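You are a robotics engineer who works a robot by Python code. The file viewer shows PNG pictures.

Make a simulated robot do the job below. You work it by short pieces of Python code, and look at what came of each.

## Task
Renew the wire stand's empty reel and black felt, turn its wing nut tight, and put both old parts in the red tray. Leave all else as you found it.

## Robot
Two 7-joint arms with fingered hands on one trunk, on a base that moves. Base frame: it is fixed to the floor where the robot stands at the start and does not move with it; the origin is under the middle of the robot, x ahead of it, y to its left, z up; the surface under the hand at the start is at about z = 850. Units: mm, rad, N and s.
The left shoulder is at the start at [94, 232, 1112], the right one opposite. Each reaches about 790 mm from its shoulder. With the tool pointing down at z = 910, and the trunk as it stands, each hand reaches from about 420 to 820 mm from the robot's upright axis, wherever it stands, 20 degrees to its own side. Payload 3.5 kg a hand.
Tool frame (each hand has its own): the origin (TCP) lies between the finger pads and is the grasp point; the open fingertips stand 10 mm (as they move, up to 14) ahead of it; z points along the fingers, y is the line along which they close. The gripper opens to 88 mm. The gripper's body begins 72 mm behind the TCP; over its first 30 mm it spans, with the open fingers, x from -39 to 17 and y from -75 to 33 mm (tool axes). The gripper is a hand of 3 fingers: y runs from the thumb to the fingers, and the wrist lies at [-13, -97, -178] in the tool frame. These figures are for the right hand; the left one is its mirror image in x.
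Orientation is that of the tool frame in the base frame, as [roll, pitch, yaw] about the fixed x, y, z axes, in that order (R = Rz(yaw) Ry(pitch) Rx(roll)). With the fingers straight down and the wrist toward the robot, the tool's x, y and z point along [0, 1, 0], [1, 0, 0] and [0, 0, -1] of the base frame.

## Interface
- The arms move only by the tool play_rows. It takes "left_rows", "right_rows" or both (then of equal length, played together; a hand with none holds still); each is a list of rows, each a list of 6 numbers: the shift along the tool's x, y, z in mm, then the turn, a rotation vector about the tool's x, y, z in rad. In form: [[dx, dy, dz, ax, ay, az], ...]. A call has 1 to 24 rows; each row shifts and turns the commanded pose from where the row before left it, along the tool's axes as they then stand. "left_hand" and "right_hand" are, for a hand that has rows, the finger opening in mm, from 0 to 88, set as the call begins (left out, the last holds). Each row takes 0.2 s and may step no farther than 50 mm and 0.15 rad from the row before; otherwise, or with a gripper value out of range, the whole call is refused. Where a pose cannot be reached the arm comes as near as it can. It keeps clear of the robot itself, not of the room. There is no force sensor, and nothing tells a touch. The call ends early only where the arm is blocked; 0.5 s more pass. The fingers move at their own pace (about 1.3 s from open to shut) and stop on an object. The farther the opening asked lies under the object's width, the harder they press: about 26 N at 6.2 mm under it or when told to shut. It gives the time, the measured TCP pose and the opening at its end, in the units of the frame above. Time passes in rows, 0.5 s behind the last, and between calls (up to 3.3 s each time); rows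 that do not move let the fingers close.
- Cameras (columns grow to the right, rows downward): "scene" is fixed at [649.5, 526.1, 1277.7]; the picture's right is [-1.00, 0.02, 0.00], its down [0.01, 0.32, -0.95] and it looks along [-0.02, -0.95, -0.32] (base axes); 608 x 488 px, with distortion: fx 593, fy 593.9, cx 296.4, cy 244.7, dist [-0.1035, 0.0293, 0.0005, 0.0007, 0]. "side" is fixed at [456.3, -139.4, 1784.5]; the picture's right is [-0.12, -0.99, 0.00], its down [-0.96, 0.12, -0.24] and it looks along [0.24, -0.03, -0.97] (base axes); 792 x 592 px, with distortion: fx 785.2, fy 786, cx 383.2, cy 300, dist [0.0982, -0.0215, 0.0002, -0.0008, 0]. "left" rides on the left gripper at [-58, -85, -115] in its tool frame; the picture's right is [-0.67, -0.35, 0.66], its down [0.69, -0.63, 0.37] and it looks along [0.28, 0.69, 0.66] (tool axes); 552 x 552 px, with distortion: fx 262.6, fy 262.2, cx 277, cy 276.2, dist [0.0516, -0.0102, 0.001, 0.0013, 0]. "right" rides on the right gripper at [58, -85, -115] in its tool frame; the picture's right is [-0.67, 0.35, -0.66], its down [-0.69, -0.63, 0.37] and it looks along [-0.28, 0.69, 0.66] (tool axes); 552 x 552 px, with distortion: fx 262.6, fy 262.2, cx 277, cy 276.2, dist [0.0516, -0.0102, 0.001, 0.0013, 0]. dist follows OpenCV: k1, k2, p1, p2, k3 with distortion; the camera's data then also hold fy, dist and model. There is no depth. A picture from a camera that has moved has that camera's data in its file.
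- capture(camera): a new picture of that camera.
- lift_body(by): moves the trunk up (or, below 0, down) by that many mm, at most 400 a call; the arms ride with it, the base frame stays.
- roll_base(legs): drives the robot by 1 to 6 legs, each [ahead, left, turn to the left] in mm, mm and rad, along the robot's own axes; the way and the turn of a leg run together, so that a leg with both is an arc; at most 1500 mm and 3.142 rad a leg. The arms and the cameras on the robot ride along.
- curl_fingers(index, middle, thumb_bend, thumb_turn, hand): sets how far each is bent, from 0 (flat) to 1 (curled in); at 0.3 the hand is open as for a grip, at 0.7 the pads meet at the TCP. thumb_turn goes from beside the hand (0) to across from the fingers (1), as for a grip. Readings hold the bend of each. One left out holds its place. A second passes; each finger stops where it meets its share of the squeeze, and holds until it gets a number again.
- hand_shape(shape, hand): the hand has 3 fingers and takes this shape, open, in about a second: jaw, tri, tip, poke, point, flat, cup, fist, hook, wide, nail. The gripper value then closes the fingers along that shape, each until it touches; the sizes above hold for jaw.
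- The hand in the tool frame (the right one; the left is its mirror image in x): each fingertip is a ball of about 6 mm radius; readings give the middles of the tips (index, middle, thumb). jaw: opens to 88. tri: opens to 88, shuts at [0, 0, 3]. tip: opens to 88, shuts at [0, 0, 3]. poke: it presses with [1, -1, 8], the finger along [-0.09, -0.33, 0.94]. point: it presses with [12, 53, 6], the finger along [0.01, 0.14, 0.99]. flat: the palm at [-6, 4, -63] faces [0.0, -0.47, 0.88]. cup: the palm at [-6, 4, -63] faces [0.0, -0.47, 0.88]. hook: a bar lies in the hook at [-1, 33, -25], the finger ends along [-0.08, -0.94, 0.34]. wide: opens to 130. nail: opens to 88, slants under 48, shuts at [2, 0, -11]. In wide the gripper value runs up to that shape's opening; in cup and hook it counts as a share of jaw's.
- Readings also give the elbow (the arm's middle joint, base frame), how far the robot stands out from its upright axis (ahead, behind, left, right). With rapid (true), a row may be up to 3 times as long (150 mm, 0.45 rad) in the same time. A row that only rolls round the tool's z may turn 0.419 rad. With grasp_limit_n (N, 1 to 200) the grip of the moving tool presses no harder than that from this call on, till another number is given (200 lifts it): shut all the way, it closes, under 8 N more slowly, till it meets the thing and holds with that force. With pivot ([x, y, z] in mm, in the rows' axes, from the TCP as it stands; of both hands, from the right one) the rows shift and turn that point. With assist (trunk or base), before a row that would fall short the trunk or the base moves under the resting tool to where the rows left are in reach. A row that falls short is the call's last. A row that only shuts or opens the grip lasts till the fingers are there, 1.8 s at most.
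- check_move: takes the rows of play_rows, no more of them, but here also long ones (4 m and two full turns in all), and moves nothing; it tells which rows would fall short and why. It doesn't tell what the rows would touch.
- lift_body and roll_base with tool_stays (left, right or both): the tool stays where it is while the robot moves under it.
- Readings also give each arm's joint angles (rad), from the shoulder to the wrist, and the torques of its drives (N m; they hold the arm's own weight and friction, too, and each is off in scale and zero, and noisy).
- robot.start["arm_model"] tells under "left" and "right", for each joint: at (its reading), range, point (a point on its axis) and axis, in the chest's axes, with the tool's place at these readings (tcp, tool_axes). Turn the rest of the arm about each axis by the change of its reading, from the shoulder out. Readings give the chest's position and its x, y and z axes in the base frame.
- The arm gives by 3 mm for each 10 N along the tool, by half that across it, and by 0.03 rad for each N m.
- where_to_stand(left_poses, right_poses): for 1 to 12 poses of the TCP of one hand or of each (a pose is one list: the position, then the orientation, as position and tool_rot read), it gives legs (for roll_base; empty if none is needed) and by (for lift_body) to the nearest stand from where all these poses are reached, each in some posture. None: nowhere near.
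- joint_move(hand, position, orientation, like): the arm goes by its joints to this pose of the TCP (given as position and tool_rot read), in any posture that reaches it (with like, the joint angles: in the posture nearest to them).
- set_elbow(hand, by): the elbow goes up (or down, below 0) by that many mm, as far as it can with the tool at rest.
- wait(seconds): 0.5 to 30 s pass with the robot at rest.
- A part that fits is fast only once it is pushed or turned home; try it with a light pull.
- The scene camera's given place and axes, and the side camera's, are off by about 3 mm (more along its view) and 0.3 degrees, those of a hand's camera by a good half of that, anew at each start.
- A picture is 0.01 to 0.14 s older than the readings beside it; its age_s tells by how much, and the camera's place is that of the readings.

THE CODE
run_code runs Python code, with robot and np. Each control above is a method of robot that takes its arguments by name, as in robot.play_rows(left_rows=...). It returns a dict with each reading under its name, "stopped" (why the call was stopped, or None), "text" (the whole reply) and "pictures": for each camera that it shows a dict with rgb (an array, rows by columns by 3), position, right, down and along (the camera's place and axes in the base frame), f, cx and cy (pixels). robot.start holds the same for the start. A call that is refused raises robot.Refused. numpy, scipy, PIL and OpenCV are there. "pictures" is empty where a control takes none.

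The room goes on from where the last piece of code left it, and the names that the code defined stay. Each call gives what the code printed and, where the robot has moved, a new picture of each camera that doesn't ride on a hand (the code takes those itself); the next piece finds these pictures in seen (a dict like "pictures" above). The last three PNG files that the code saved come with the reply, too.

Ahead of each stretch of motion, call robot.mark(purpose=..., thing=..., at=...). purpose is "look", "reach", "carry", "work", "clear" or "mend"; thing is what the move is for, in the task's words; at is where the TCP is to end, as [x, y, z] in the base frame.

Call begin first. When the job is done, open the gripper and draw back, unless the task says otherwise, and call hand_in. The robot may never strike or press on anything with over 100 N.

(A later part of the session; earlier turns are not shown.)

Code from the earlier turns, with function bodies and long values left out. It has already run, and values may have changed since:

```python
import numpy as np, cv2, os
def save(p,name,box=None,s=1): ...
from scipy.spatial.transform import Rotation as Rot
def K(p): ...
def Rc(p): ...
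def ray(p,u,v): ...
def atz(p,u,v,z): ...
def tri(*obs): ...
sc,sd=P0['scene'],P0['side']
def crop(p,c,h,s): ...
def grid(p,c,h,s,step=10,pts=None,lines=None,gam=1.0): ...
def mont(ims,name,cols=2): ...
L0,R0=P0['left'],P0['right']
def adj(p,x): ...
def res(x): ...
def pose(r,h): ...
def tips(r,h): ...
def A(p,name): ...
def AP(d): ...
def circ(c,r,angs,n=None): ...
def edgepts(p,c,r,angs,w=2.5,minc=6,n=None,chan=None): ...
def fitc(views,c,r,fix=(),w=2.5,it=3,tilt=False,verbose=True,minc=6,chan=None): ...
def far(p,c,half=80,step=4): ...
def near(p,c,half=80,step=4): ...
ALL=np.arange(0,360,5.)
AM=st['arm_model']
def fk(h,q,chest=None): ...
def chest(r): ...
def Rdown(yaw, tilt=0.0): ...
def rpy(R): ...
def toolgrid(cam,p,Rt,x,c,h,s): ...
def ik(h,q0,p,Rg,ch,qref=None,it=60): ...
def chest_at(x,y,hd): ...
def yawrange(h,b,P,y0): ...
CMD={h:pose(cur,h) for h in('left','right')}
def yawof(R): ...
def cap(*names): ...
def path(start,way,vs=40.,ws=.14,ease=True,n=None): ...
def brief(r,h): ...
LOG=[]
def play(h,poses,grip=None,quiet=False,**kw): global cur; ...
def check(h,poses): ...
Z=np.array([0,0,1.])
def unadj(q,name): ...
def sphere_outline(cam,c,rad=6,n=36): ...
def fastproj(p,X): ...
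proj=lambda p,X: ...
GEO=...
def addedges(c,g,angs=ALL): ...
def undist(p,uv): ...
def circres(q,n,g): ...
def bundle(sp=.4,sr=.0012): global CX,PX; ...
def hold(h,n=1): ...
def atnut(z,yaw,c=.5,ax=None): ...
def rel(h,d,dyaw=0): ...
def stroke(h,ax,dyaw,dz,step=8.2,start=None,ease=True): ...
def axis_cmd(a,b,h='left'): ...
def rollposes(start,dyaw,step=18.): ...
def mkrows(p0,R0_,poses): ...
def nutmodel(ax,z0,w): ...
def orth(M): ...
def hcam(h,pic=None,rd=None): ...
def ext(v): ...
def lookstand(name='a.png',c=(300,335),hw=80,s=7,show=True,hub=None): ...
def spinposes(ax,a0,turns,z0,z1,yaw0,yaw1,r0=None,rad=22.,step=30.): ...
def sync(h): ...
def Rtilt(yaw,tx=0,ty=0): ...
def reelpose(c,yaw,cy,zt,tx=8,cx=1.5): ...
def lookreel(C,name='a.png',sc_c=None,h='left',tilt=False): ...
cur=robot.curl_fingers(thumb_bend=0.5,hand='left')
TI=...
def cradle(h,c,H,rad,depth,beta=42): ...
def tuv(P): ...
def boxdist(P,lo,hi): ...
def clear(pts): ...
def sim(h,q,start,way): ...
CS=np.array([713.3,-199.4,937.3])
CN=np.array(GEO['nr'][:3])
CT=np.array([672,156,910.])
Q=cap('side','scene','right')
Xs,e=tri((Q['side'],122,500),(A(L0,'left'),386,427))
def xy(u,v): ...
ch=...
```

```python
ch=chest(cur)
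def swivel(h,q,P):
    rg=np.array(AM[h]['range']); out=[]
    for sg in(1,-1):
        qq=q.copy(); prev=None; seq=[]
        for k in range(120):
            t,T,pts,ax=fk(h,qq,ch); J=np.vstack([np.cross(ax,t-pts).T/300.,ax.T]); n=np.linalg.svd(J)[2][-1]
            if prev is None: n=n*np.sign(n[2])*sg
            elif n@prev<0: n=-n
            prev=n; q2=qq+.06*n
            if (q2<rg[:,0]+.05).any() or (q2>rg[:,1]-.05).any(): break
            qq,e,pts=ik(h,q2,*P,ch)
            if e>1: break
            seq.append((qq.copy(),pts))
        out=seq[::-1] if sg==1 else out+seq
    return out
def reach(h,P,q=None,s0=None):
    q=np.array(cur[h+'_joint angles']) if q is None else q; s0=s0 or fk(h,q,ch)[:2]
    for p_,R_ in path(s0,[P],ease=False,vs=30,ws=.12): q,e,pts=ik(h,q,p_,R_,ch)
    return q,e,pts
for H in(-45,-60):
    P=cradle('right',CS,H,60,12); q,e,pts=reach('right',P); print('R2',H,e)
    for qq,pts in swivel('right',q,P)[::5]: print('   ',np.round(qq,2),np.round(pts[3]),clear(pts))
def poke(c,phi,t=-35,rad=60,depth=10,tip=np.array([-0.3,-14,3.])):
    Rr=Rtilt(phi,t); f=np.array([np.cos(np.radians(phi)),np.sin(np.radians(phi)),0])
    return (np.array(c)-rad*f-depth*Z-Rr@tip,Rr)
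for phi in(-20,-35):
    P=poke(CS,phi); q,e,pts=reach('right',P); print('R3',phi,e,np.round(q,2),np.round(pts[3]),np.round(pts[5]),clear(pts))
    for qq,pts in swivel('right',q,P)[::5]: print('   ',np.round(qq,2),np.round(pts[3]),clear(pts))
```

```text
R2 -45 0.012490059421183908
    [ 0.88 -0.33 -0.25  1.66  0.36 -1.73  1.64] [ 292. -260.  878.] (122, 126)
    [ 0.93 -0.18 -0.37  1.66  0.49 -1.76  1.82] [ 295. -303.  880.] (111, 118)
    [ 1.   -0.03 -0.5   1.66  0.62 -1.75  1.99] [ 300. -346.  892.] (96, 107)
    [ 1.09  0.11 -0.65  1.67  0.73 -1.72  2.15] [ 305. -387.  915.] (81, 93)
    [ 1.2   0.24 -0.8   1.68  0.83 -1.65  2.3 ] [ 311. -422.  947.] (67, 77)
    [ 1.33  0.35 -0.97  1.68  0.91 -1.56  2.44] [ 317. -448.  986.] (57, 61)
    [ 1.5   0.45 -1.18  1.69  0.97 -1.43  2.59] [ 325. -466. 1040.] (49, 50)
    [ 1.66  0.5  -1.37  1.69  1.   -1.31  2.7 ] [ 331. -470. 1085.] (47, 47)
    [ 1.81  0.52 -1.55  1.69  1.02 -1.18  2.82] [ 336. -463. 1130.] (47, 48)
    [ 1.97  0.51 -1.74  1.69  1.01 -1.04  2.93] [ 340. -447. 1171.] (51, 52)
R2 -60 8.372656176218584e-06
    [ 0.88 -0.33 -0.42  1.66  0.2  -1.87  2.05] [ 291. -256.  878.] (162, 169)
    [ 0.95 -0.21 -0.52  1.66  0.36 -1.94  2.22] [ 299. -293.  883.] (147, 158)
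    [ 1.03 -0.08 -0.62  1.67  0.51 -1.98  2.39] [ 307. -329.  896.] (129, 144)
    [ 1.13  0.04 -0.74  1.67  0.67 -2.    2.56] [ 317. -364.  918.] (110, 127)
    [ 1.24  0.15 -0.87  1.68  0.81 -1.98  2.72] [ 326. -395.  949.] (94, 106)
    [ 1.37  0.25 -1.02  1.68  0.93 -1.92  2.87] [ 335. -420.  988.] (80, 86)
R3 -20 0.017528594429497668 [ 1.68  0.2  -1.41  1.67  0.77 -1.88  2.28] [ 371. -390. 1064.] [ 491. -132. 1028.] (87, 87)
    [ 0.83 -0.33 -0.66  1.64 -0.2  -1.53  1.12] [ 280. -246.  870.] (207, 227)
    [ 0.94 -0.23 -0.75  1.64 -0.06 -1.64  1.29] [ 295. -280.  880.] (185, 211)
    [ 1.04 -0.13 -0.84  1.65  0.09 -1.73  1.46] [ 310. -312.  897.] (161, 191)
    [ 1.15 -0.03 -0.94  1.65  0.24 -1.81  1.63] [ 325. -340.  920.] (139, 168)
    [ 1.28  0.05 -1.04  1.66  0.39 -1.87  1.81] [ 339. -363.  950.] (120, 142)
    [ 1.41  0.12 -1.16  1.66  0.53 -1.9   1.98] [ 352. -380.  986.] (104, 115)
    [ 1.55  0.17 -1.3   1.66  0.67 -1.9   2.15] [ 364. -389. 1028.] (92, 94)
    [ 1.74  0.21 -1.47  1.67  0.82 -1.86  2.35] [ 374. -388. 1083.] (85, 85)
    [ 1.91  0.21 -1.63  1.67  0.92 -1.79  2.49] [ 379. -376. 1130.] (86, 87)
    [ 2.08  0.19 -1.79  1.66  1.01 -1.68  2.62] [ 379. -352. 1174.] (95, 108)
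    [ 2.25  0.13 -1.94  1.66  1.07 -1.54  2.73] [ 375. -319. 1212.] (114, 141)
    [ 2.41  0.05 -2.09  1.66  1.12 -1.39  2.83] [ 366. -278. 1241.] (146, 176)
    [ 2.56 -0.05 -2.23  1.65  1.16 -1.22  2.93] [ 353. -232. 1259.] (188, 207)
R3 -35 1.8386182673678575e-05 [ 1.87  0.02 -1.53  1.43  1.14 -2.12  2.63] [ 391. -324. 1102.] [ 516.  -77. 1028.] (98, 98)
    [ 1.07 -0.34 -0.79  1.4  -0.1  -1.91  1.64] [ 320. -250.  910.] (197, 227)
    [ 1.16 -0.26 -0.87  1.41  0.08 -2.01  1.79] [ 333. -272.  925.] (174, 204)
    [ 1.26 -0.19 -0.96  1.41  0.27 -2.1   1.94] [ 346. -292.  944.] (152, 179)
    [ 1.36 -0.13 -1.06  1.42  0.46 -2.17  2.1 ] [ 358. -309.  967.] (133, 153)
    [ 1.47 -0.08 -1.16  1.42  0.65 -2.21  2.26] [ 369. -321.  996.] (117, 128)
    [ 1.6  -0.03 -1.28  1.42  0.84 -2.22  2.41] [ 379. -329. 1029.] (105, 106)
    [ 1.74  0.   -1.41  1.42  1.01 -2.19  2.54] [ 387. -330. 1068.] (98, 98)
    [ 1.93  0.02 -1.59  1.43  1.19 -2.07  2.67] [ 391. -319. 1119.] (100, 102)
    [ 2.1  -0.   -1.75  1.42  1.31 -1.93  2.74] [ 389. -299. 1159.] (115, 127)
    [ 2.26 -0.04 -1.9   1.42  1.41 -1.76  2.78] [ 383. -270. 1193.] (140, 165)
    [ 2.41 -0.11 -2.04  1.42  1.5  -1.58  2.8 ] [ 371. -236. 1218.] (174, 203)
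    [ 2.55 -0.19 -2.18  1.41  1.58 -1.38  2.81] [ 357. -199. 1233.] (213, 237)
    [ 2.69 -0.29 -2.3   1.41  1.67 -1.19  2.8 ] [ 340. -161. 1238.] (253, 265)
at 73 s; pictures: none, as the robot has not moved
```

```python
BETA=38
def crad(h,c,H,rad,depth=11.5): return cradle(h,c,H,rad,depth,BETA)
for h in('left','right'): sync(h)
pl,Rl=CMD['left']; pr,Rr_=CMD['right']
def slerp(R0_,R1_,f): return R0_@Rot.from_rotvec(f*Rot.from_matrix(R0_.T@R1_).as_rotvec()).as_matrix()
H0=-55
preL=crad('left',CS+14*Z,H0,84); preR=crad('right',CS+14*Z,H0,84)
wL1=[(pl+[1.5,-.6,32],Rl,18),(np.array([735,-150,1010.]),slerp(Rl,preL[1],.35))]
wR1=[(np.array([470,-275,1105.]),slerp(Rr_,preR[1],.2)),(np.array([505,-240,1075.]),slerp(Rr_,preR[1],.45))]
wL2=[(preL[0]+[0,5,35],slerp(Rl,preL[1],.85)),(*preL,20)]
wR2=[(preR[0]+[-35,0,45],slerp(Rr_,preR[1],.9)),(*preR,20)]
CT=np.array([672,156,910.5])
def rest(h):
    return [crad(h,CS,H0,56),crad(h,CS+88*Z,H0,56),crad(h,np.array([690,-40,1025]),-42,56),crad(h,CT+80*Z,-28,56),crad(h,CT,-28,56)]
for h,w in(('left',wL1+wL2),('right',wR1+wR2)):
    sim(h,np.array(cur[h+'_joint angles']),CMD[h],[x[:2] for x in w]+rest(h))
    check(h,[x[:2] for x in w]+rest(h))
```

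```text
left [ 703. -198.  970.] err 0.0 q [ 2.14  1.12 -1.86  1.84  1.8  -1.3   1.76] elbow [ 617.  115. 1241.] wrist [ 642. -160. 1160.] clear (268, 267)
    left [ 735. -150. 1010.] err 0.0 q [ 2.06  1.41 -1.76  1.81  1.98 -1.08  1.23] elbow [ 606.  202. 1225.] wrist [ 704.  -66. 1192.] clear (305, 300)
    left [ 780. -148.  976.] err 0.0 q [ 1.64  1.4  -1.47  1.49  2.5  -0.91  0.41] elbow [ 623.  211. 1161.] wrist [ 800.  -13. 1126.] clear (390, 380)
    left [ 780. -153.  941.] err 0.0 q [ 1.43  1.34 -1.3   1.41  2.61 -0.92  0.22] elbow [ 629.  207. 1121.] wrist [ 816.   -7. 1077.] clear (454, 431)
    left [ 754. -171.  927.] err 0.0 q [ 1.47  1.34 -1.4   1.52  2.56 -0.78  0.23] elbow [ 629.  205. 1127.] wrist [ 790.  -25. 1063.] clear (428, 408)
    left [ 754. -171. 1015.] err 0.0 q [ 1.63  1.39 -1.37  1.52  2.59 -0.96  0.42] elbow [ 623.  209. 1161.] wrist [ 790.  -25. 1151.] clear (428, 408)
    left [ 724.   -3. 1014.] err 0.0 q [ 1.47  1.97 -1.38  1.91  2.7  -0.83  0.29] elbow [ 515.  338. 1196.] wrist [ 725.  147. 1151.] clear (446, 432)
    left [696. 200. 980.] err 0.0 q [ 1.82  2.45 -1.92  1.85  2.83 -1.04  0.02] elbow [ 384.  398. 1171.] wrist [ 661.  346. 1117.] clear (499, 500)
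    left [696. 200. 900.] err 0.0 q [ 1.95  2.4  -2.26  1.82  2.83 -0.86 -0.24] elbow [ 403.  398. 1152.] wrist [ 661.  346. 1037.] clear (499, 500)
every row is in reach
left fingertips at the last pose, as now bent (base frame): [[762.0, 175.0, 909.0], [767.0, 185.0, 899.0], [666.0, 225.0, 891.0]]
    right [ 470. -275. 1105.] err 0.0 q [ 1.96  1.   -1.    2.21  1.99 -1.75  1.93] elbow [ 224. -535. 1219.] wrist [ 360. -288. 1275.] clear (97, 174)
    right [ 505. -240. 1075.] err 0.0 q [ 2.    0.86 -1.15  2.21  1.77 -1.72  2.38] elbow [ 262. -511. 1219.] wrist [ 380. -250. 1234.] clear (121, 164)
    right [ 611. -246.  986.] err 0.0 q [ 1.79  0.61 -1.3   1.94  1.33 -1.72  2.89] elbow [ 319. -483. 1136.] wrist [ 465. -236. 1126.] clear (78, 83)
    right [ 646. -246.  941.] err 0.0 q [ 1.67  0.49 -1.3   1.79  1.17 -1.69  2.94] elbow [ 334. -466. 1088.] wrist [ 497. -230. 1078.] clear (64, 65)
    right [ 672. -228.  927.] err 0.0 q [ 1.69  0.39 -1.35  1.64  1.14 -1.61  2.91] elbow [ 351. -440. 1087.] wrist [ 523. -212. 1064.] clear (60, 60)
    right [ 672. -228. 1015.] err 0.0 q [ 1.87  0.45 -1.29  1.65  1.36 -1.67  2.88] elbow [ 349. -440. 1149.] wrist [ 523. -212. 1152.] clear (59, 60)
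    right [ 656.  -77. 1014.] err 0.0 q [ 1.97  0.16 -1.28  1.55  1.36 -1.63  2.86] elbow [ 383. -353. 1154.] wrist [ 508.  -95. 1151.] clear (68, 81)
    right [648. 112. 980.] err 0.0 q [ 2.2  -0.33 -1.36  1.02  1.36 -1.26  2.63] elbow [ 377. -194. 1152.] wrist [ 508.   59. 1117.] clear (96, 108)
    right [648. 112. 900.] err 37.1 q [ 2.13 -0.37 -1.57  0.97  1.27 -1.1   2.72] elbow [ 378. -191. 1126.] wrist [ 520.   45. 1045.] clear (209, 211)
right hand would fall short: row 6, 7, 8, 9 (row 6: the arm would meet the other arm; short by 77.0 mm and 0.0 rad; no clear posture reaches the last pose from here; it does with the base 0.0 mm ahead and 100.0 to the left; it does with the tool turned by [0.471, 0.052, 0.209] rad about the base axes; with assist the robot looks for a place from which the rows are in reach)
right fingertips at the last pose, as now bent (base frame): [[692.0, 90.0, 901.0], [687.0, 81.0, 891.0], [605.0, 139.0, 903.0]]
at 73 s; pictures: scene, side
```

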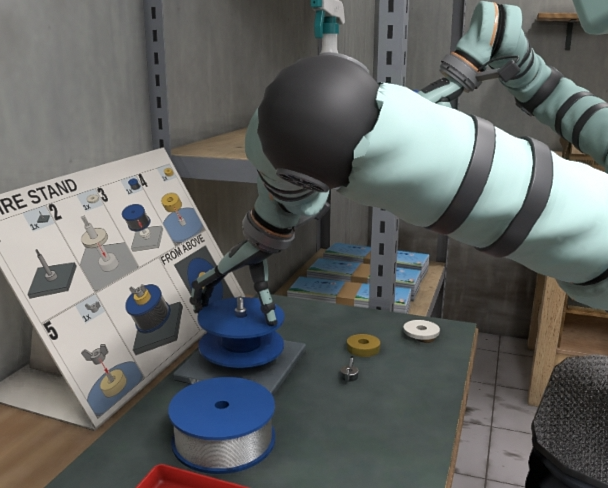

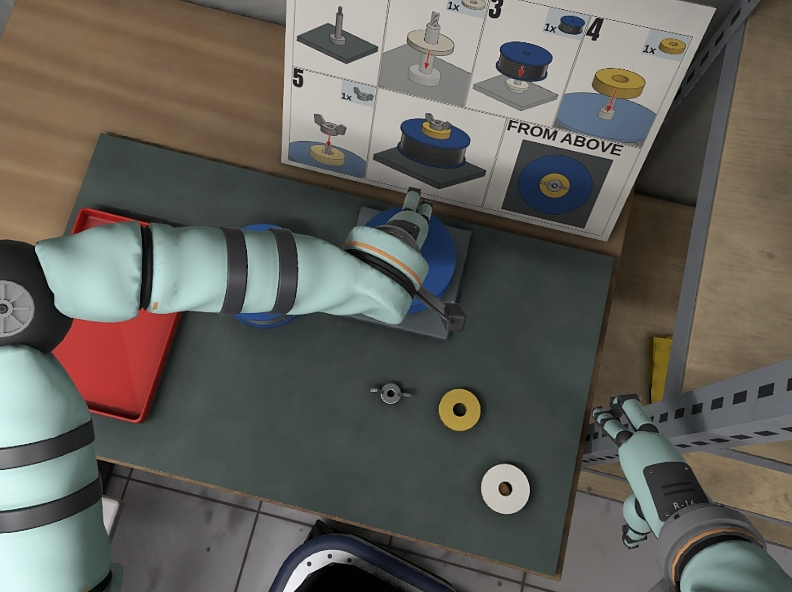

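```python
D=A(sd,'side'); L=A(L0,'left'); S=A(sc,'scene')
mont([grid(D,(110,315),(110,120),4,step=20,gam=.8),grid(L,(305,298),(60,75),6,step=20,gam=.8)],'a.png')
def check2(wl,wr):
    r=robot.check_move(left_rows=mkrows(*CMD['left'],[x[:2] for x in wl]),right_rows=mkrows(*CMD['right'],[x[:2] for x in wr])); print(r['text'].split('fingertips')[0][:700]); return r
for HT in(-30,-22,-15,-8):
    CT=np.array([660,154,910.5])
    def rest(h):
        return [crad(h,CS,H0,56),crad(h,CS+88*Z,H0,56),crad(h,np.array([685,-40,1025]),(H0+HT)/2,56),crad(h,CT+80*Z,HT,56),crad(h,CT,HT,56),crad(h,CT+30*Z,HT,75)]
    print('HT',HT); check2(wL1+wL2+rest('left'),wR1+wR2+rest('right'))
```

```text
HT -30
right hand would fall short: row 8, 9, 10 (row 8: the arm would meet the robot's body; short by 103.0 mm and 0.122 rad; no clear posture reaches the last pose from here; it does with the base 0.0 mm ahead and 100.0 to the left; it does with the tool turned by [0.471, 0.035, 0.209] rad about the base axes; with assist the robot looks for a place from which the rows are in reach)
left 
HT -22
right hand would fall short: row 8, 9, 10 (row 8: the arm would meet the robot's body; short by 83.0 mm and 0.14 rad; no clear posture reaches the last pose from here; it does with the base 0.0 mm ahead and 100.0 to the left; it does with the tool turned by [0.227, 0.052, 0.105] rad about the base axes; with assist the robot looks for a place from which the rows are in reach)
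left 
HT -15
right hand would fall short: row 8, 9, 10 (row 8: the arm would meet the robot's body; short by 65.0 mm and 0.122 rad; no clear posture reaches the last pose from here; it does with the base 71.0 mm ahead and 71.0 to the left; it does with the tool turned by [0.227, 0.07, 0.105] rad about the base axes; with assist the robot looks for a place from which the rows are in reach)
left 
HT -8
right hand would fall short: row 8, 9, 10 (row 8: the arm would meet the robot's body; short by 57.0 mm and 0.122 rad; no clear posture reaches the last pose from here; it does with the base 71.0 mm ahead and 71.0 to the left; it does with the tool turned by [0.209, 0.105, 0.105] rad about the base axes; with assist the robot looks for a place from which the rows are in reach)
left
at 73 s; pictures: scene, side, a.png
```

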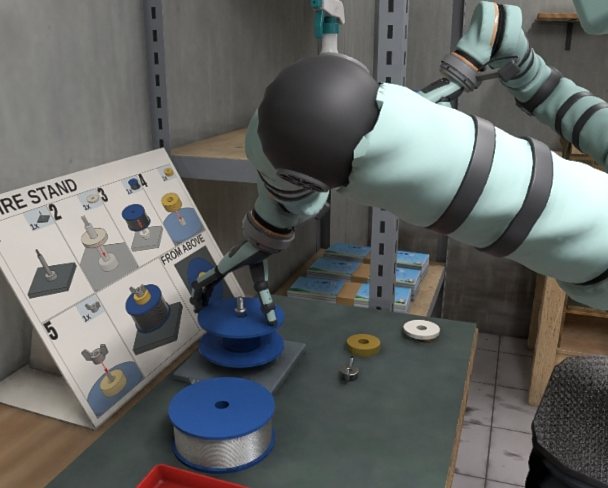

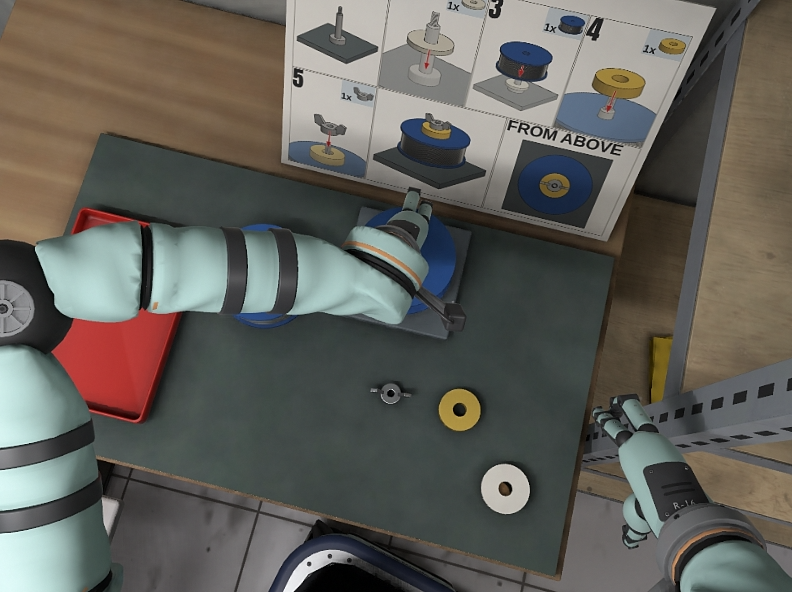

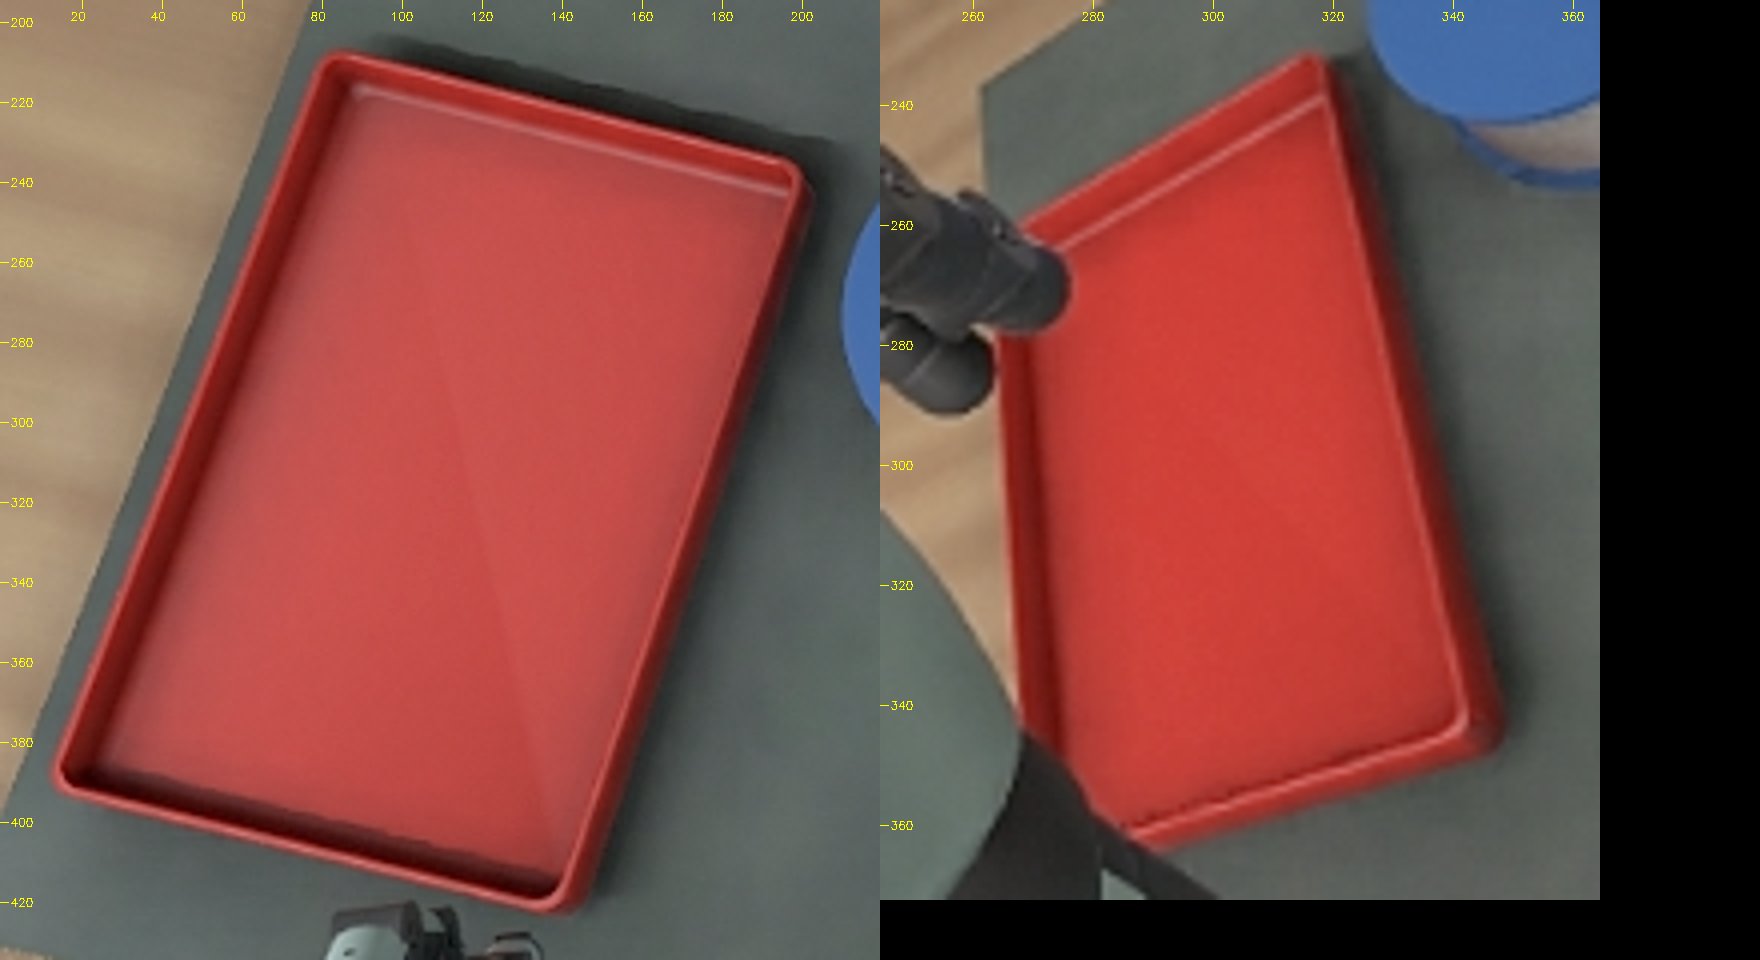

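```python
for n,(a_,b_) in dict(FR=((200.5,235),(318,230)),NR=((140,423),(342.5,344.5))).items(): print(n,tri((D,*a_),(L,*b_)))
print([np.round(atz(D,*uv,885),1) for uv in((81,206),(201,234.5),(140,423),(11.5,391))])
print([np.round(atz(D,*uv,864.5),1) for uv in((87,217),(197,243),(22,387))])
B0=cur['robot x, y, heading']; print(B0)
def moved(P,B):
    Rz=Rot.from_euler('z',B0[2]-np.radians(B[2])).as_matrix()
    return (Rz@(np.array(P[0])-[B[0],B[1],0])+[B0[0],B0[1],0],Rz@P[1])
CT=np.array([662,154,910.5])
for (u,v,hd),H0,HT,HN in (((140,115,-33),-55,-15,-40),((140,115,-27),-55,-20,-40),((140,115,-22),-55,-25,-40),((130,125,-27),-55,-20,-40)):
    B=(*xy(u,v),hd); ch=chest_at(*B); print('base',np.round(B))
    W={}
    for h in('left','right'):
        W[h]=[crad(h,CS+70*Z,H0,100),crad(h,CS,H0,56),crad(h,CS+88*Z,H0,56),crad(h,np.array([685,-40,1025]),(H0+HT)/2,56),crad(h,CT+80*Z,HT,56),crad(h,CT,HT,56),crad(h,CT+80*Z,HT,75),crad(h,CN+80*Z,HN,75),crad(h,CN,HN,56)]
        q=np.array(cur[h+'_joint angles']); sim(h,q,fk(h,q,ch)[:2],[W[h][i] for i in(0,1,2,4,5,7,8)])
    check2([moved(P,B) for P in W['left']],[moved(P,B) for P in W['right']])
ch=chest(cur)
```

```text
330. 1113.] clear (445, 432)
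    left [675. 202. 900.] err 0.0 q [ 1.46  2.41 -1.95  2.38  2.34 -0.13  0.13] elbow [ 429.  480. 1209.] wrist [ 608.  337. 1037.] clear (587, 588)
    left [770.  22. 977.] err 0.0 q [ 1.35  1.76 -1.24  1.9   2.35 -0.66  0.56] elbow [ 599.  399. 1167.] wrist [ 766.  172. 1113.] clear (587, 587)
    left [756.   5. 897.] err 0.0 q [ 1.28  1.65 -1.37  1.93  2.14 -0.41  0.54] elbow [ 618.  384. 1142.] wrist [ 752.  155. 1033.] clear (566, 568)
    right [ 632. -256.  997.] err 0.0 q [ 1.56  0.84 -1.07  2.01  1.3  -1.7   2.72] elbow [ 288. -447. 1094.] wrist [ 483. -239. 1134.] clear (87, 89)
    right [ 672. -228.  927.] err 0.0 q [ 1.48  0.65 -1.16  1.84  1.08 -1.61  2.71] elbow [ 322. -416. 1049.] wrist [ 523. -212. 1064.] clear (81, 82)
    right [ 672. -228. 1015.] err 0.0 q [ 1.65  0.7  -1.08  1.84  1.33 -1.72  2.7 ] elbow [ 328. -417. 1104.] wrist [ 523. -212. 1152.] clear (78, 79)
    right [649. 106. 980.] err 0.0 q [ 1.85  0.07 -1.24  1.59  1.21 -1.34  2.42] elbow [ 423. -246. 1107.] wrist [ 524.   23. 1117.] clear (84, 86)
    right [649. 106. 900.] err 0.0 q [ 1.7   0.03 -1.36  1.56  1.   -1.25  2.44] elbow [ 419. -244. 1056.] wrist [ 524.   23. 1037.] clear (141, 142)
    right [678. -88. 977.] err 0.0 q [ 1.63  0.4  -1.13  1.79  1.2  -1.66  2.64] elbow [ 380. -353. 1072.] wrist [ 529. -111. 1113.] clear (92, 93)
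    right [692. -72. 897.] err 0.0 q [ 1.52  0.3  -1.24  1.68  0.97 -1.52  2.63] elbow [ 382. -332. 1026.] wrist [ 543.  -94. 1033.] clear (94, 94)
every row is in reach
left 
base [172.  56. -27.]
    left [ 794. -143.  997.] err 0.0 q [ 1.64  0.98 -1.26  1.21  2.44 -1.03  0.51] elbow [ 665.  238. 1126.] wrist [ 830.    3. 1133.] clear (432, 430)
    left [ 754. -171.  927.] err 0.0 q [ 1.61  0.94 -1.42  1.36  2.33 -0.74  0.49] elbow [ 666.  230. 1110.] wrist [ 790.  -25. 1063.] clear (428, 408)
    left [ 754. -171. 1015.] err 0.0 q [ 1.75  0.99 -1.37  1.35  2.39 -0.91  0.63] elbow [ 663.  233. 1151.] wrist [ 790.  -25. 1151.] clear (428, 408)
    left [679. 201. 980.] err 0.0 q [ 1.77  2.35 -1.79  2.32  2.22 -0.59  0.63] elbow [ 402.  511. 1183.] wrist [ 625.  341. 1117.] clear (445, 432)
    left [679. 201. 900.] err 0.0 q [ 1.69  2.22 -2.03  2.29  2.14 -0.25  0.37] elbow [ 439.  503. 1184.] wrist [ 625.  341. 1037.] clear (608, 610)
    left [770.  22. 977.] err 0.0 q [ 1.83  1.58 -1.76  1.82  2.46 -0.59  0.45] elbow [ 599.  393. 1188.] wrist [ 766.  172. 1113.] clear (587, 587)
    left [756.   5. 897.] err 0.0 q [ 1.71  1.47 -1.84  1.84  2.37 -0.32  0.33] elbow [ 619.  372. 1165.] wrist [ 752.  155. 1033.] clear (566, 568)
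    right [ 632. -256.  997.] err 0.0 q [ 1.51  0.99 -1.05  2.12  1.33 -1.74  2.79] elbow [ 301. -459. 1100.] wrist [ 483. -239. 1134.] clear (80, 82)
    right [ 672. -228.  927.] err 0.0 q [ 1.43  0.8  -1.14  1.96  1.1  -1.67  2.79] elbow [ 337. -430. 1052.] wrist [ 523. -212. 1064.] clear (70, 70)
    right [ 672. -228. 1015.] err 0.0 q [ 1.6   0.85 -1.07  1.96  1.36 -1.77  2.78] elbow [ 342. -430. 1108.] wrist [ 523. -212. 1152.] clear (67, 68)
    right [645. 107. 980.] err 0.0 q [ 1.82  0.16 -1.24  1.71  1.22 -1.54  2.67] elbow [ 450. -245. 1105.] wrist [ 513.   35. 1117.] clear (67, 68)
    right [645. 107. 900.] err 0.0 q [ 1.67  0.11 -1.36  1.68  1.   -1.46  2.68] elbow [ 446. -244. 1052.] wrist [ 513.   35. 1037.] clear (135, 136)
    right [678. -88. 977.] err 0.0 q [ 1.62  0.55 -1.15  1.9   1.23 -1.7   2.75] elbow [ 401. -366. 1082.] wrist [ 529. -111. 1113.] clear (69, 69)
    right [692. -72. 897.] err 0.0 q [ 1.51  0.44 -1.26  1.79  1.   -1.58  2.74] elbow [ 405. -346. 1033.] wrist [ 543.  -94. 1033.] clear (70, 71)
every row is in reach
left 
base [172.  56. -22.]
    left [ 794. -143.  997.] err 0.0 q [ 1.67  0.8  -1.21  1.06  2.43 -1.11  0.49] elbow [ 651.  227. 1117.] wrist [ 830.    3. 1133.] clear (469, 448)
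    left [ 754. -171.  927.] err 0.0 q [ 1.62  0.77 -1.36  1.22  2.33 -0.82  0.47] elbow [ 651.  224. 1097.] wrist [ 790.  -25. 1063.] clear (428, 408)
    left [ 754. -171. 1015.] err 0.0 q [ 1.75  0.82 -1.31  1.22  2.39 -0.99  0.61] elbow [ 649.  225. 1140.] wrist [ 790.  -25. 1151.] clear (428, 408)
    left [683. 199. 980.] err 0.0 q [ 1.66  2.14 -1.66  2.23  2.38 -0.57  0.47] elbow [ 425.  516. 1194.] wrist [ 641.  343. 1117.] clear (446, 432)
    left [683. 199. 900.] err 0.0 q [ 1.58  2.02 -1.86  2.2   2.41 -0.29  0.13] elbow [ 458.  507. 1185.] wrist [ 641.  343. 1037.] clear (627, 629)
    left [770.  22. 977.] err 0.0 q [ 1.72  1.43 -1.58  1.74  2.39 -0.65  0.53] elbow [ 597.  396. 1171.] wrist [ 766.  172. 1113.] clear (587, 587)
    left [756.   5. 897.] err 0.0 q [ 1.64  1.33 -1.69  1.76  2.27 -0.4   0.45] elbow [ 612.  379. 1146.] wrist [ 752.  155. 1033.] clear (566, 568)
    right [ 632. -256.  997.] err 0.0 q [ 1.47  1.13 -1.03  2.21  1.36 -1.75  2.85] elbow [ 310. -467. 1107.] wrist [ 483. -239. 1134.] clear (75, 78)
    right [ 672. -228.  927.] err 0.0 q [ 1.38  0.92 -1.12  2.05  1.12 -1.71  2.86] elbow [ 348. -439. 1056.] wrist [ 523. -212. 1064.] clear (61, 61)
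    right [ 672. -228. 1015.] err 0.0 q [ 1.56  0.98 -1.05  2.05  1.39 -1.81  2.85] elbow [ 353. -440. 1111.] wrist [ 523. -212. 1152.] clear (59, 59)
    right [641. 109. 980.] err 0.0 q [ 1.78  0.2  -1.22  1.8   1.26 -1.76  2.88] elbow [ 473. -237. 1098.] wrist [ 504.   48. 1117.] clear (48, 48)
    right [641. 109. 900.] err 0.0 q [ 1.63  0.16 -1.35  1.77  1.04 -1.67  2.88] elbow [ 468. -237. 1046.] wrist [ 504.   48. 1037.] clear (141, 143)
    right [678. -88. 977.] err 0.0 q [ 1.65  0.69 -1.21  2.    1.26 -1.7   2.85] elbow [ 417. -375. 1102.] wrist [ 529. -111. 1113.] clear (48, 48)
    right [692. -72. 897.] err 0.0 q [ 1.52  0.57 -1.31  1.89  1.02 -1.61  2.85] elbow [ 425. -356. 1049.] wrist [ 543.  -94. 1033.] clear (51, 51)
every row is in reach
left 
base [167.  69. -27.]
    left [ 794. -143.  997.] err 0.0 q [ 1.65  0.92 -1.24  1.14  2.44 -1.06  0.5 ] elbow [ 660.  235. 1122.] wrist [ 830.    3. 1133.] clear (439, 439)
    left [ 754. -171.  927.] err 0.0 q [ 1.61  0.89 -1.4   1.28  2.33 -0.77  0.49] elbow [ 661.  228. 1105.] wrist [ 790.  -25. 1063.] clear (428, 408)
    left [ 754. -171. 1015.] err 0.0 q [ 1.75  0.93 -1.35  1.28  2.39 -0.94  0.62] elbow [ 658.  230. 1147.] wrist [ 790.  -25. 1151.] clear (428, 408)
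    left [679. 201. 980.] err 0.0 q [ 1.77  2.3  -1.78  2.32  2.15 -0.57  0.71] elbow [ 411.  521. 1184.] wrist [ 625.  341. 1117.] clear (445, 432)
    left [679. 201. 900.] err 0.0 q [ 1.64  2.17 -1.97  2.29  2.01 -0.22  0.52] elbow [ 448.  511. 1187.] wrist [ 625.  341. 1037.] clear (622, 624)
    left [770.  22. 977.] err 0.0 q [ 1.8   1.53 -1.7   1.79  2.43 -0.6   0.49] elbow [ 601.  396. 1183.] wrist [ 766.  172. 1113.] clear (587, 587)
    left [756.   5. 897.] err 0.0 q [ 1.69  1.43 -1.8   1.81  2.32 -0.34  0.39] elbow [ 619.  376. 1160.] wrist [ 752.  155. 1033.] clear (566, 568)
    right [ 632. -256.  997.] err 0.0 q [ 1.49  1.01 -1.03  2.09  1.32 -1.7   2.73] elbow [ 290. -449. 1097.] wrist [ 483. -239. 1134.] clear (86, 88)
    right [ 672. -228.  927.] err 0.0 q [ 1.41  0.81 -1.12  1.93  1.09 -1.63  2.74] elbow [ 326. -420. 1049.] wrist [ 523. -212. 1064.] clear (78, 78)
    right [ 672. -228. 1015.] err 0.0 q [ 1.58  0.86 -1.05  1.93  1.35 -1.74  2.73] elbow [ 332. -421. 1104.] wrist [ 523. -212. 1152.] clear (75, 76)
    right [645. 107. 980.] err 0.0 q [ 1.78  0.18 -1.21  1.72  1.21 -1.54  2.62] elbow [ 442. -243. 1097.] wrist [ 513.   35. 1117.] clear (78, 79)
    right [645. 107. 900.] err 0.0 q [ 1.63  0.14 -1.34  1.69  0.99 -1.45  2.63] elbow [ 437. -242. 1045.] wrist [ 513.   35. 1037.] clear (138, 140)
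    right [678. -88. 977.] err 0.0 q [ 1.6   0.57 -1.13  1.89  1.22 -1.67  2.7 ] elbow [ 390. -360. 1079.] wrist [ 529. -111. 1113.] clear (80, 81)
    right [692. -72. 897.] err 0.0 q [ 1.49  0.46 -1.24  1.78  0.99 -1.55  2.69] elbow [ 394. -340. 1030.] wrist [ 543.  -94. 1033.] clear (82, 82)
every row is in reach
left
at 73 s; pictures: scene, side
```

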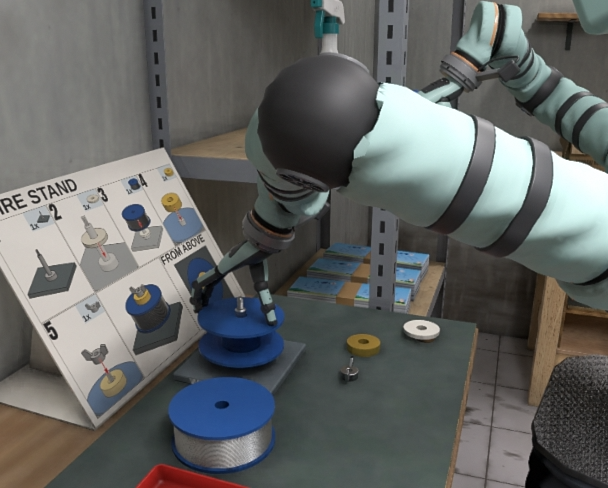

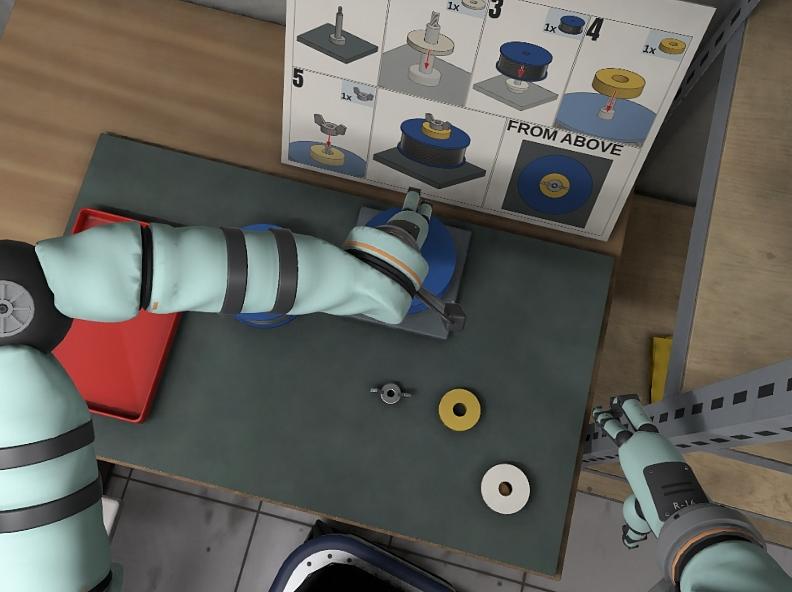

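```python
robot.mark(purpose='mend',thing='empty reel',at=[740,-100,975])
r=play('left',path(CMD['left'],[rel('left',[1,-.4,38])],vs=18))
robot.mark(purpose='reach',thing='empty reel',at=[754,-171,927])
cur=robot.roll_base(legs=[[-22,101,0]]); print(cur['text'])
ch=chest(cur); B0=cur['robot x, y, heading']
for h in('left','right'): sync(h)
def path2(wl,wr,n=None):
    a=path(CMD['left'],wl); b=path(CMD['right'],wr); n=n or max(len(a),len(b))
    return path(CMD['left'],wl,n=n),path(CMD['right'],wr,n=n)
def play2(pl,pr,gl=None,gr=None,quiet=False,**kw):
    global cur
    rl=mkrows(*CMD['left'],pl); rr=mkrows(*CMD['right'],pr)
    for i in range(0,len(rl),24):
        a=dict(left_rows=rl[i:i+24],right_rows=rr[i:i+24])
        if i==0:
            if gl is not None: a['left_hand']=float(gl)
            if gr is not None: a['right_hand']=float(gr)
        r=robot.play_rows(**a,**kw); cur=r; LOG.append({k:v for k,v in r.items() if k!='pictures'})
        j=min(i+24,len(rl))-1; CMD['left']=pl[j]; CMD['right']=pr[j]
        if r['stopped']: print('STOPPED',r['text']); break
    if not quiet:
        brief(r,'left'); brief(r,'right'); print('   right arm clear',clear(fk('right',r['right_joint angles'],chest(r))[2]))
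    return r
H0=-55
preL=crad('left',CS+14*Z,H0,84); preR=crad('right',CS+14*Z,H0,84)
pl,Rl=CMD['left']; pr,Rr_=CMD['right']
wL=[(preL[0]+[-8,12,45],slerp(Rl,preL[1],.8)),(*preL,20)]
wR=[(np.array([540,-222,1070.]),slerp(Rr_,preR[1],.5)),(preR[0]+[-30,3,40],slerp(Rr_,preR[1],.92)),(*preR,20)]
for h,w in(('left',wL),('right',wR)): sim(h,np.array(cur[h+'_joint angles']),CMD[h],[x[:2] for x in w])
PL,PR=path2(wL,wR); print(len(PL)); c=check2(PL,PR)
```

```text
left t 74.2 p [ 703.4 -197.6  976.3] yaw -22.0 dp [ 0.9 -0.   0.4] drot [-0.005 -0.005 -0.001] gap 88.2 stopped None
   tips [[-3.9, 67.5, -10.9], [10.0, 71.5, -11.0], [15.2, -32.8, 1.7]] bend [0.15, 0.15, 0.33, 1.0] elbow [611.1, 121.0, 1248.3]
   q [2.204, 1.14, -1.892, 1.864, 1.833, -1.299, 1.763] tau [9.08, 1.41, 7.85, -2.41, -0.03, -0.12, -0.01]
clock: 79.1
left_position: [733.5, -114.4, 976.4]
left_tool_rot: [-3.004, 0.002, 1.188]
left_finger_gap: 88.2
left_shape: fingers
left_bend: [0.15, 0.15, 0.33, 1.0]
left_fingertips: [[-3.9, 67.5, -10.9], [10.0, 71.5, -11.0], [15.2, -32.8, 1.7]]
left_joint angles: [2.206, 1.14, -1.892, 1.864, 1.834, -1.3, 1.765]
left_joint torques: [8.96, 2.41, 7.54, -2.28, -0.12, -0.07, 0.01]
left_elbow: [642.6, 202.3, 1249.4]
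right_position: [482.0, -251.5, 1126.4]
right_tool_rot: [-3.141, 0.001, 1.57]
right_finger_gap: 87.6
right_shape: jaw
right_bend: [0.3, 0.3, 0.3, 0.97]
right_fingertips: [[5.0, 49.0, 1.7], [-9.1, 49.9, 3.0], [-0.7, -50.4, 1.5]]
right_joint angles: [1.911, 1.15, -0.871, 2.143, 2.189, -1.798, 1.497]
right_joint torques: [12.98, 2.46, 3.06, -1.83, -0.33, 0.08, -0.01]
right_elbow: [214.1, -476.1, 1209.5]
trunk travel left (down, up): [-172.0, 282.0]
robot x, y, heading: [169.5, 45.6, -0.574]
stands out: [641.0, 263.0, 466.0, 477.0]
chest position: [200.5, 22.1, 1092.5]
chest axes: [[0.82, -0.5315, -0.2123], [0.5439, 0.8391, 0.0], [0.1782, -0.1154, 0.9772]]
stopped in leg 1: the robot was blocked (the scanner: something stands in the base's way); the commanded pose is now the measured one
    left [ 772. -141.  986.] err 0.0 q [ 1.82  1.27 -1.58  1.58  2.27 -0.82  0.73] elbow [ 665.  248. 1176.] wrist [ 786.  -10. 1140.] clear (373, 369)
    left [ 780. -153.  941.] err 0.0 q [ 1.56  1.19 -1.38  1.44  2.42 -0.79  0.42] elbow [ 675.  240. 1120.] wrist [ 816.   -7. 1077.] clear (452, 431)
    right [ 540. -222. 1070.] err 0.0 q [ 1.84  1.02 -1.04  2.22  1.74 -1.69  2.23] elbow [ 255. -466. 1183.] wrist [ 412. -230. 1227.] clear (127, 168)
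    right [ 616. -243.  981.] err 0.0 q [ 1.61  0.84 -1.16  2.08  1.3  -1.69  2.73] elbow [ 292. -457. 1102.] wrist [ 470. -232. 1120.] clear (93, 94)
    right [ 646. -246.  941.] err 0.0 q [ 1.51  0.73 -1.17  1.96  1.14 -1.65  2.77] elbow [ 306. -444. 1064.] wrist [ 497. -230. 1078.] clear (80, 81)
12
every row is in reach
left
at 79 s; pictures: scene, side
```

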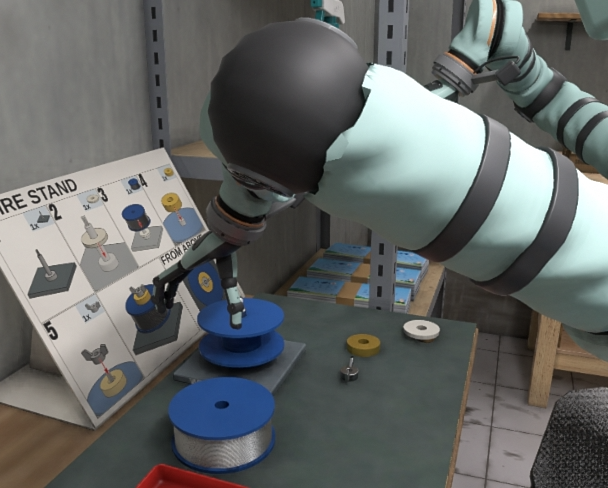

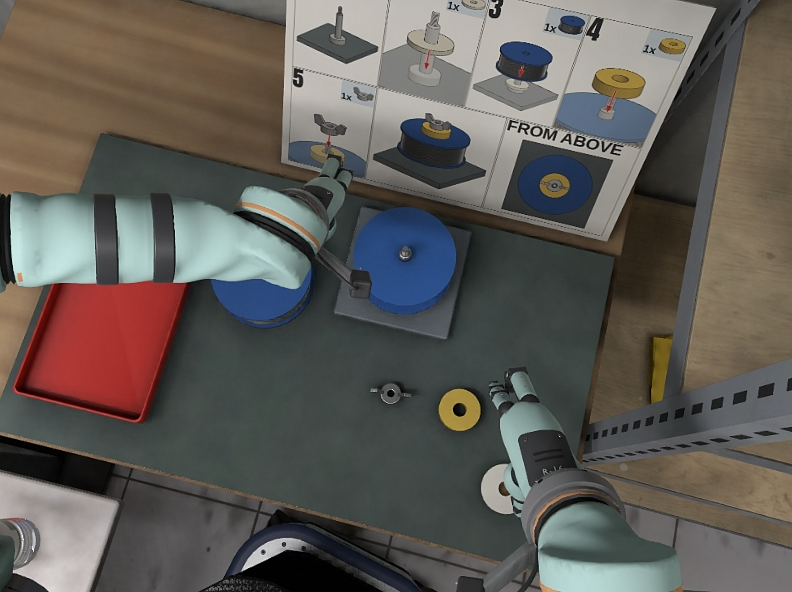

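```python
for n,(a_,b_) in dict(FR=((200.5,235),(318,230)),NR=((140,423),(342.5,344.5))).items(): print(n,tri((D,*a_),(L,*b_)))
print([np.round(atz(D,*uv,885),1) for uv in((81,206),(201,234.5),(140,423),(11.5,391))])
print([np.round(atz(D,*uv,864.5),1) for uv in((87,217),(197,243),(22,387))])
HT=-15; CT=np.array([664,154,910.5])
def rest(h):
    return [crad(h,CS,H0,56),crad(h,CS+88*Z,H0,56),crad(h,np.array([685,-40,1025]),(H0+HT)/2,56),crad(h,CT+80*Z,HT,56),crad(h,CT,HT,56),crad(h,CT+40*Z,HT,75)]
c=check2(wL+rest('left'),wR+rest('right'))
assert 'fall short' not in c['text']
r=play2(PL,PR,50,50)
def lookpair(C,rad=58.01,w=5,name='a.png',use=('left','right','side')):
    qL,TL=hcam('left'); qR,TR=hcam('right'); Qs=cap('side','scene'); V=dict(left=qL,right=qR,**Qs); res={}
    for k in use:
        print(k,end=' '); res[k]=fitc([(V[k],ALL)],C,rad,fix=('r','z') if k in('side','scene') else ('r',),w=w)
    print('all',end=' '); b=fitc([(V[k],ALL) for k in use],res[use[0]][:3],rad,fix=('r',),w=3,tilt=True)
    for h,T in(('left',TL),('right',TR)):
        tp=T[0]+np.array(cur[h+'_fingertips'])@T[1].T; cc=res.get(h,b)
        print(h,'dp',np.round(T[0]-CMD[h][0],1),'tips radial',np.round(np.hypot(*(tp[:,:2]-cc[:2]).T),1),'below top',np.round(cc[2]-tp[:,2],1))
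    ims=[]
    for k in('left','right','side','scene'):
        v=V[k]; pts=proj(v,circ(b[:3],rad,ALL,b[4:])); cc=proj(v,b[:3])[0]
        ims.append(grid(v,cc,(150,150),2,step=50,pts=pts,gam=.75) if k in('left','right') else grid(v,cc,(75,75),4,step=20,pts=pts,gam=.75))
    mont(ims,name); return V,b,res,TL,TR
V,b,res,TL,TR=lookpair(CS)
```

```text
FR (array([784.305,  35.958, 883.06 ]), [0.84, 0.84])
NR (array([569.035, 118.112, 887.796]), [0.96, 0.96])
[array([836.8, 174. , 885. ]), array([784.4,  35.8, 885. ]), array([569.4, 117.9, 885. ]), array([624. , 256.5, 885. ])]
[array([830.4, 174.6, 864.5]), array([781.5,  45.4, 864.5]), array([630.9, 254. , 864.5])]
Traceback (most recent call last):
  File "code46", line 8, in <module>
    c=check2(wL+rest('left'),wR+rest('right'))
  File "code43", line 5, in check2
    r=robot.check_move(left_rows=mkrows(*CMD['left'],[x[:2] for x in wl]),right_rows=mkrows(*CMD['right'],[x[:2] for x in wr])); print(r['text'].split('fingertips')[0][:700]); return r
Refused: give rows for one hand, or as many for the one as for the other
at 79 s; pictures: none, as the robot has not moved
```

```python
HT=-15; CT=np.array([667,159.5,910.5])
c=check2(PL+rest('left'),PR+rest('right'))
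assert 'fall short' not in c['text']
r=play2(PL,PR,50,50)
def lookpair(C,rad=58.01,w=5,name='a.png',use=('left','right','side')):
    qL,TL=hcam('left'); qR,TR=hcam('right'); Qs=cap('side','scene'); V=dict(left=qL,right=qR,**Qs); res={}
    for k in use:
        print(k,end=' '); res[k]=fitc([(V[k],ALL)],C,rad,fix=('r','z') if k in('side','scene') else ('r',),w=w)
    print('all',end=' '); b=fitc([(V[k],ALL) for k in use],res[use[0]][:3],rad,fix=('r',),w=3,tilt=True)
    for h,T in(('left',TL),('right',TR)):
        tp=T[0]+np.array(cur[h+'_fingertips'])@T[1].T; cc=res.get(h,b)
        print(h,'dp',np.round(T[0]-CMD[h][0],1),'tips radial',np.round(np.hypot(*(tp[:,:2]-cc[:2]).T),1),'below top',np.round(cc[2]-tp[:,2],1))
    ims=[]
    for k in('left','right','side','scene'):
        v=V[k]; pts=proj(v,circ(b[:3],rad,ALL,b[4:])); cc=proj(v,b[:3])[0]
        ims.append(grid(v,cc,(150,150),2,step=50,pts=pts,gam=.75) if k in('left','right') else grid(v,cc,(75,75),4,step=20,pts=pts,gam=.75))
    mont(ims,name); return V,b,res,TL,TR
V,b,res,TL,TR=lookpair(CS)
```

```text
every row is in reach
left 
left t 82.6 p [ 781.7 -152.2  940.2] yaw -51.1 dp [ 1.5  0.4 -0.5] drot [ 0.002  0.001 -0.004] gap 48.7 stopped None
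   tips [[-5.2, 31.1, 3.2], [8.9, 31.2, 2.7], [0.0, -31.8, 1.8]] bend [0.48, 0.47, 0.49, 1.0] elbow [674.0, 244.3, 1122.5]
   q [1.56, 1.204, -1.372, 1.456, 2.419, -0.801, 0.435] tau [9.84, 6.17, 8.61, -1.45, 0.43, 0.22, -0.03]
right t 82.6 p [ 646.  -245.8  942.3] yaw -58.9 dp [-0.4  0.5  1.6] drot [-0.003 -0.003  0.004] gap 49.4 stopped None
   tips [[5.0, 30.6, 2.7], [-9.0, 30.8, 3.0], [0.7, -32.1, 2.2]] bend [0.47, 0.47, 0.49, 1.0] elbow [306.3, -442.1, 1084.0]
   q [1.576, 0.759, -1.232, 1.977, 1.159, -1.627, 2.813] tau [16.2, 3.92, 3.98, 0.29, -0.51, 0.02, -0.06]
   right arm clear (82, 83)
left [ 714.2  -199.22  936.17   58.01]  n [71] mad 0.07
right [ 712.99 -199.63  936.73   58.01]  n [72] mad 0.22
side [ 713.33 -199.53  937.3    58.01]  n [72] mad 0.12
all [ 713.82 -199.48  935.85   58.01] [-0.006  0.005] n [71, 72, 72] mad 0.2
left dp [ 2.   1.1 -0.2] tips radial [85.2 95.5 85.9] below top [-3.6  4.7 -4.6]
right dp [-1.3  0.9  2.1] tips radial [83.7 93.6 84.6] below top [-5.8  3.1 -6.1]
at 83 s; pictures: scene, side, a.png
```

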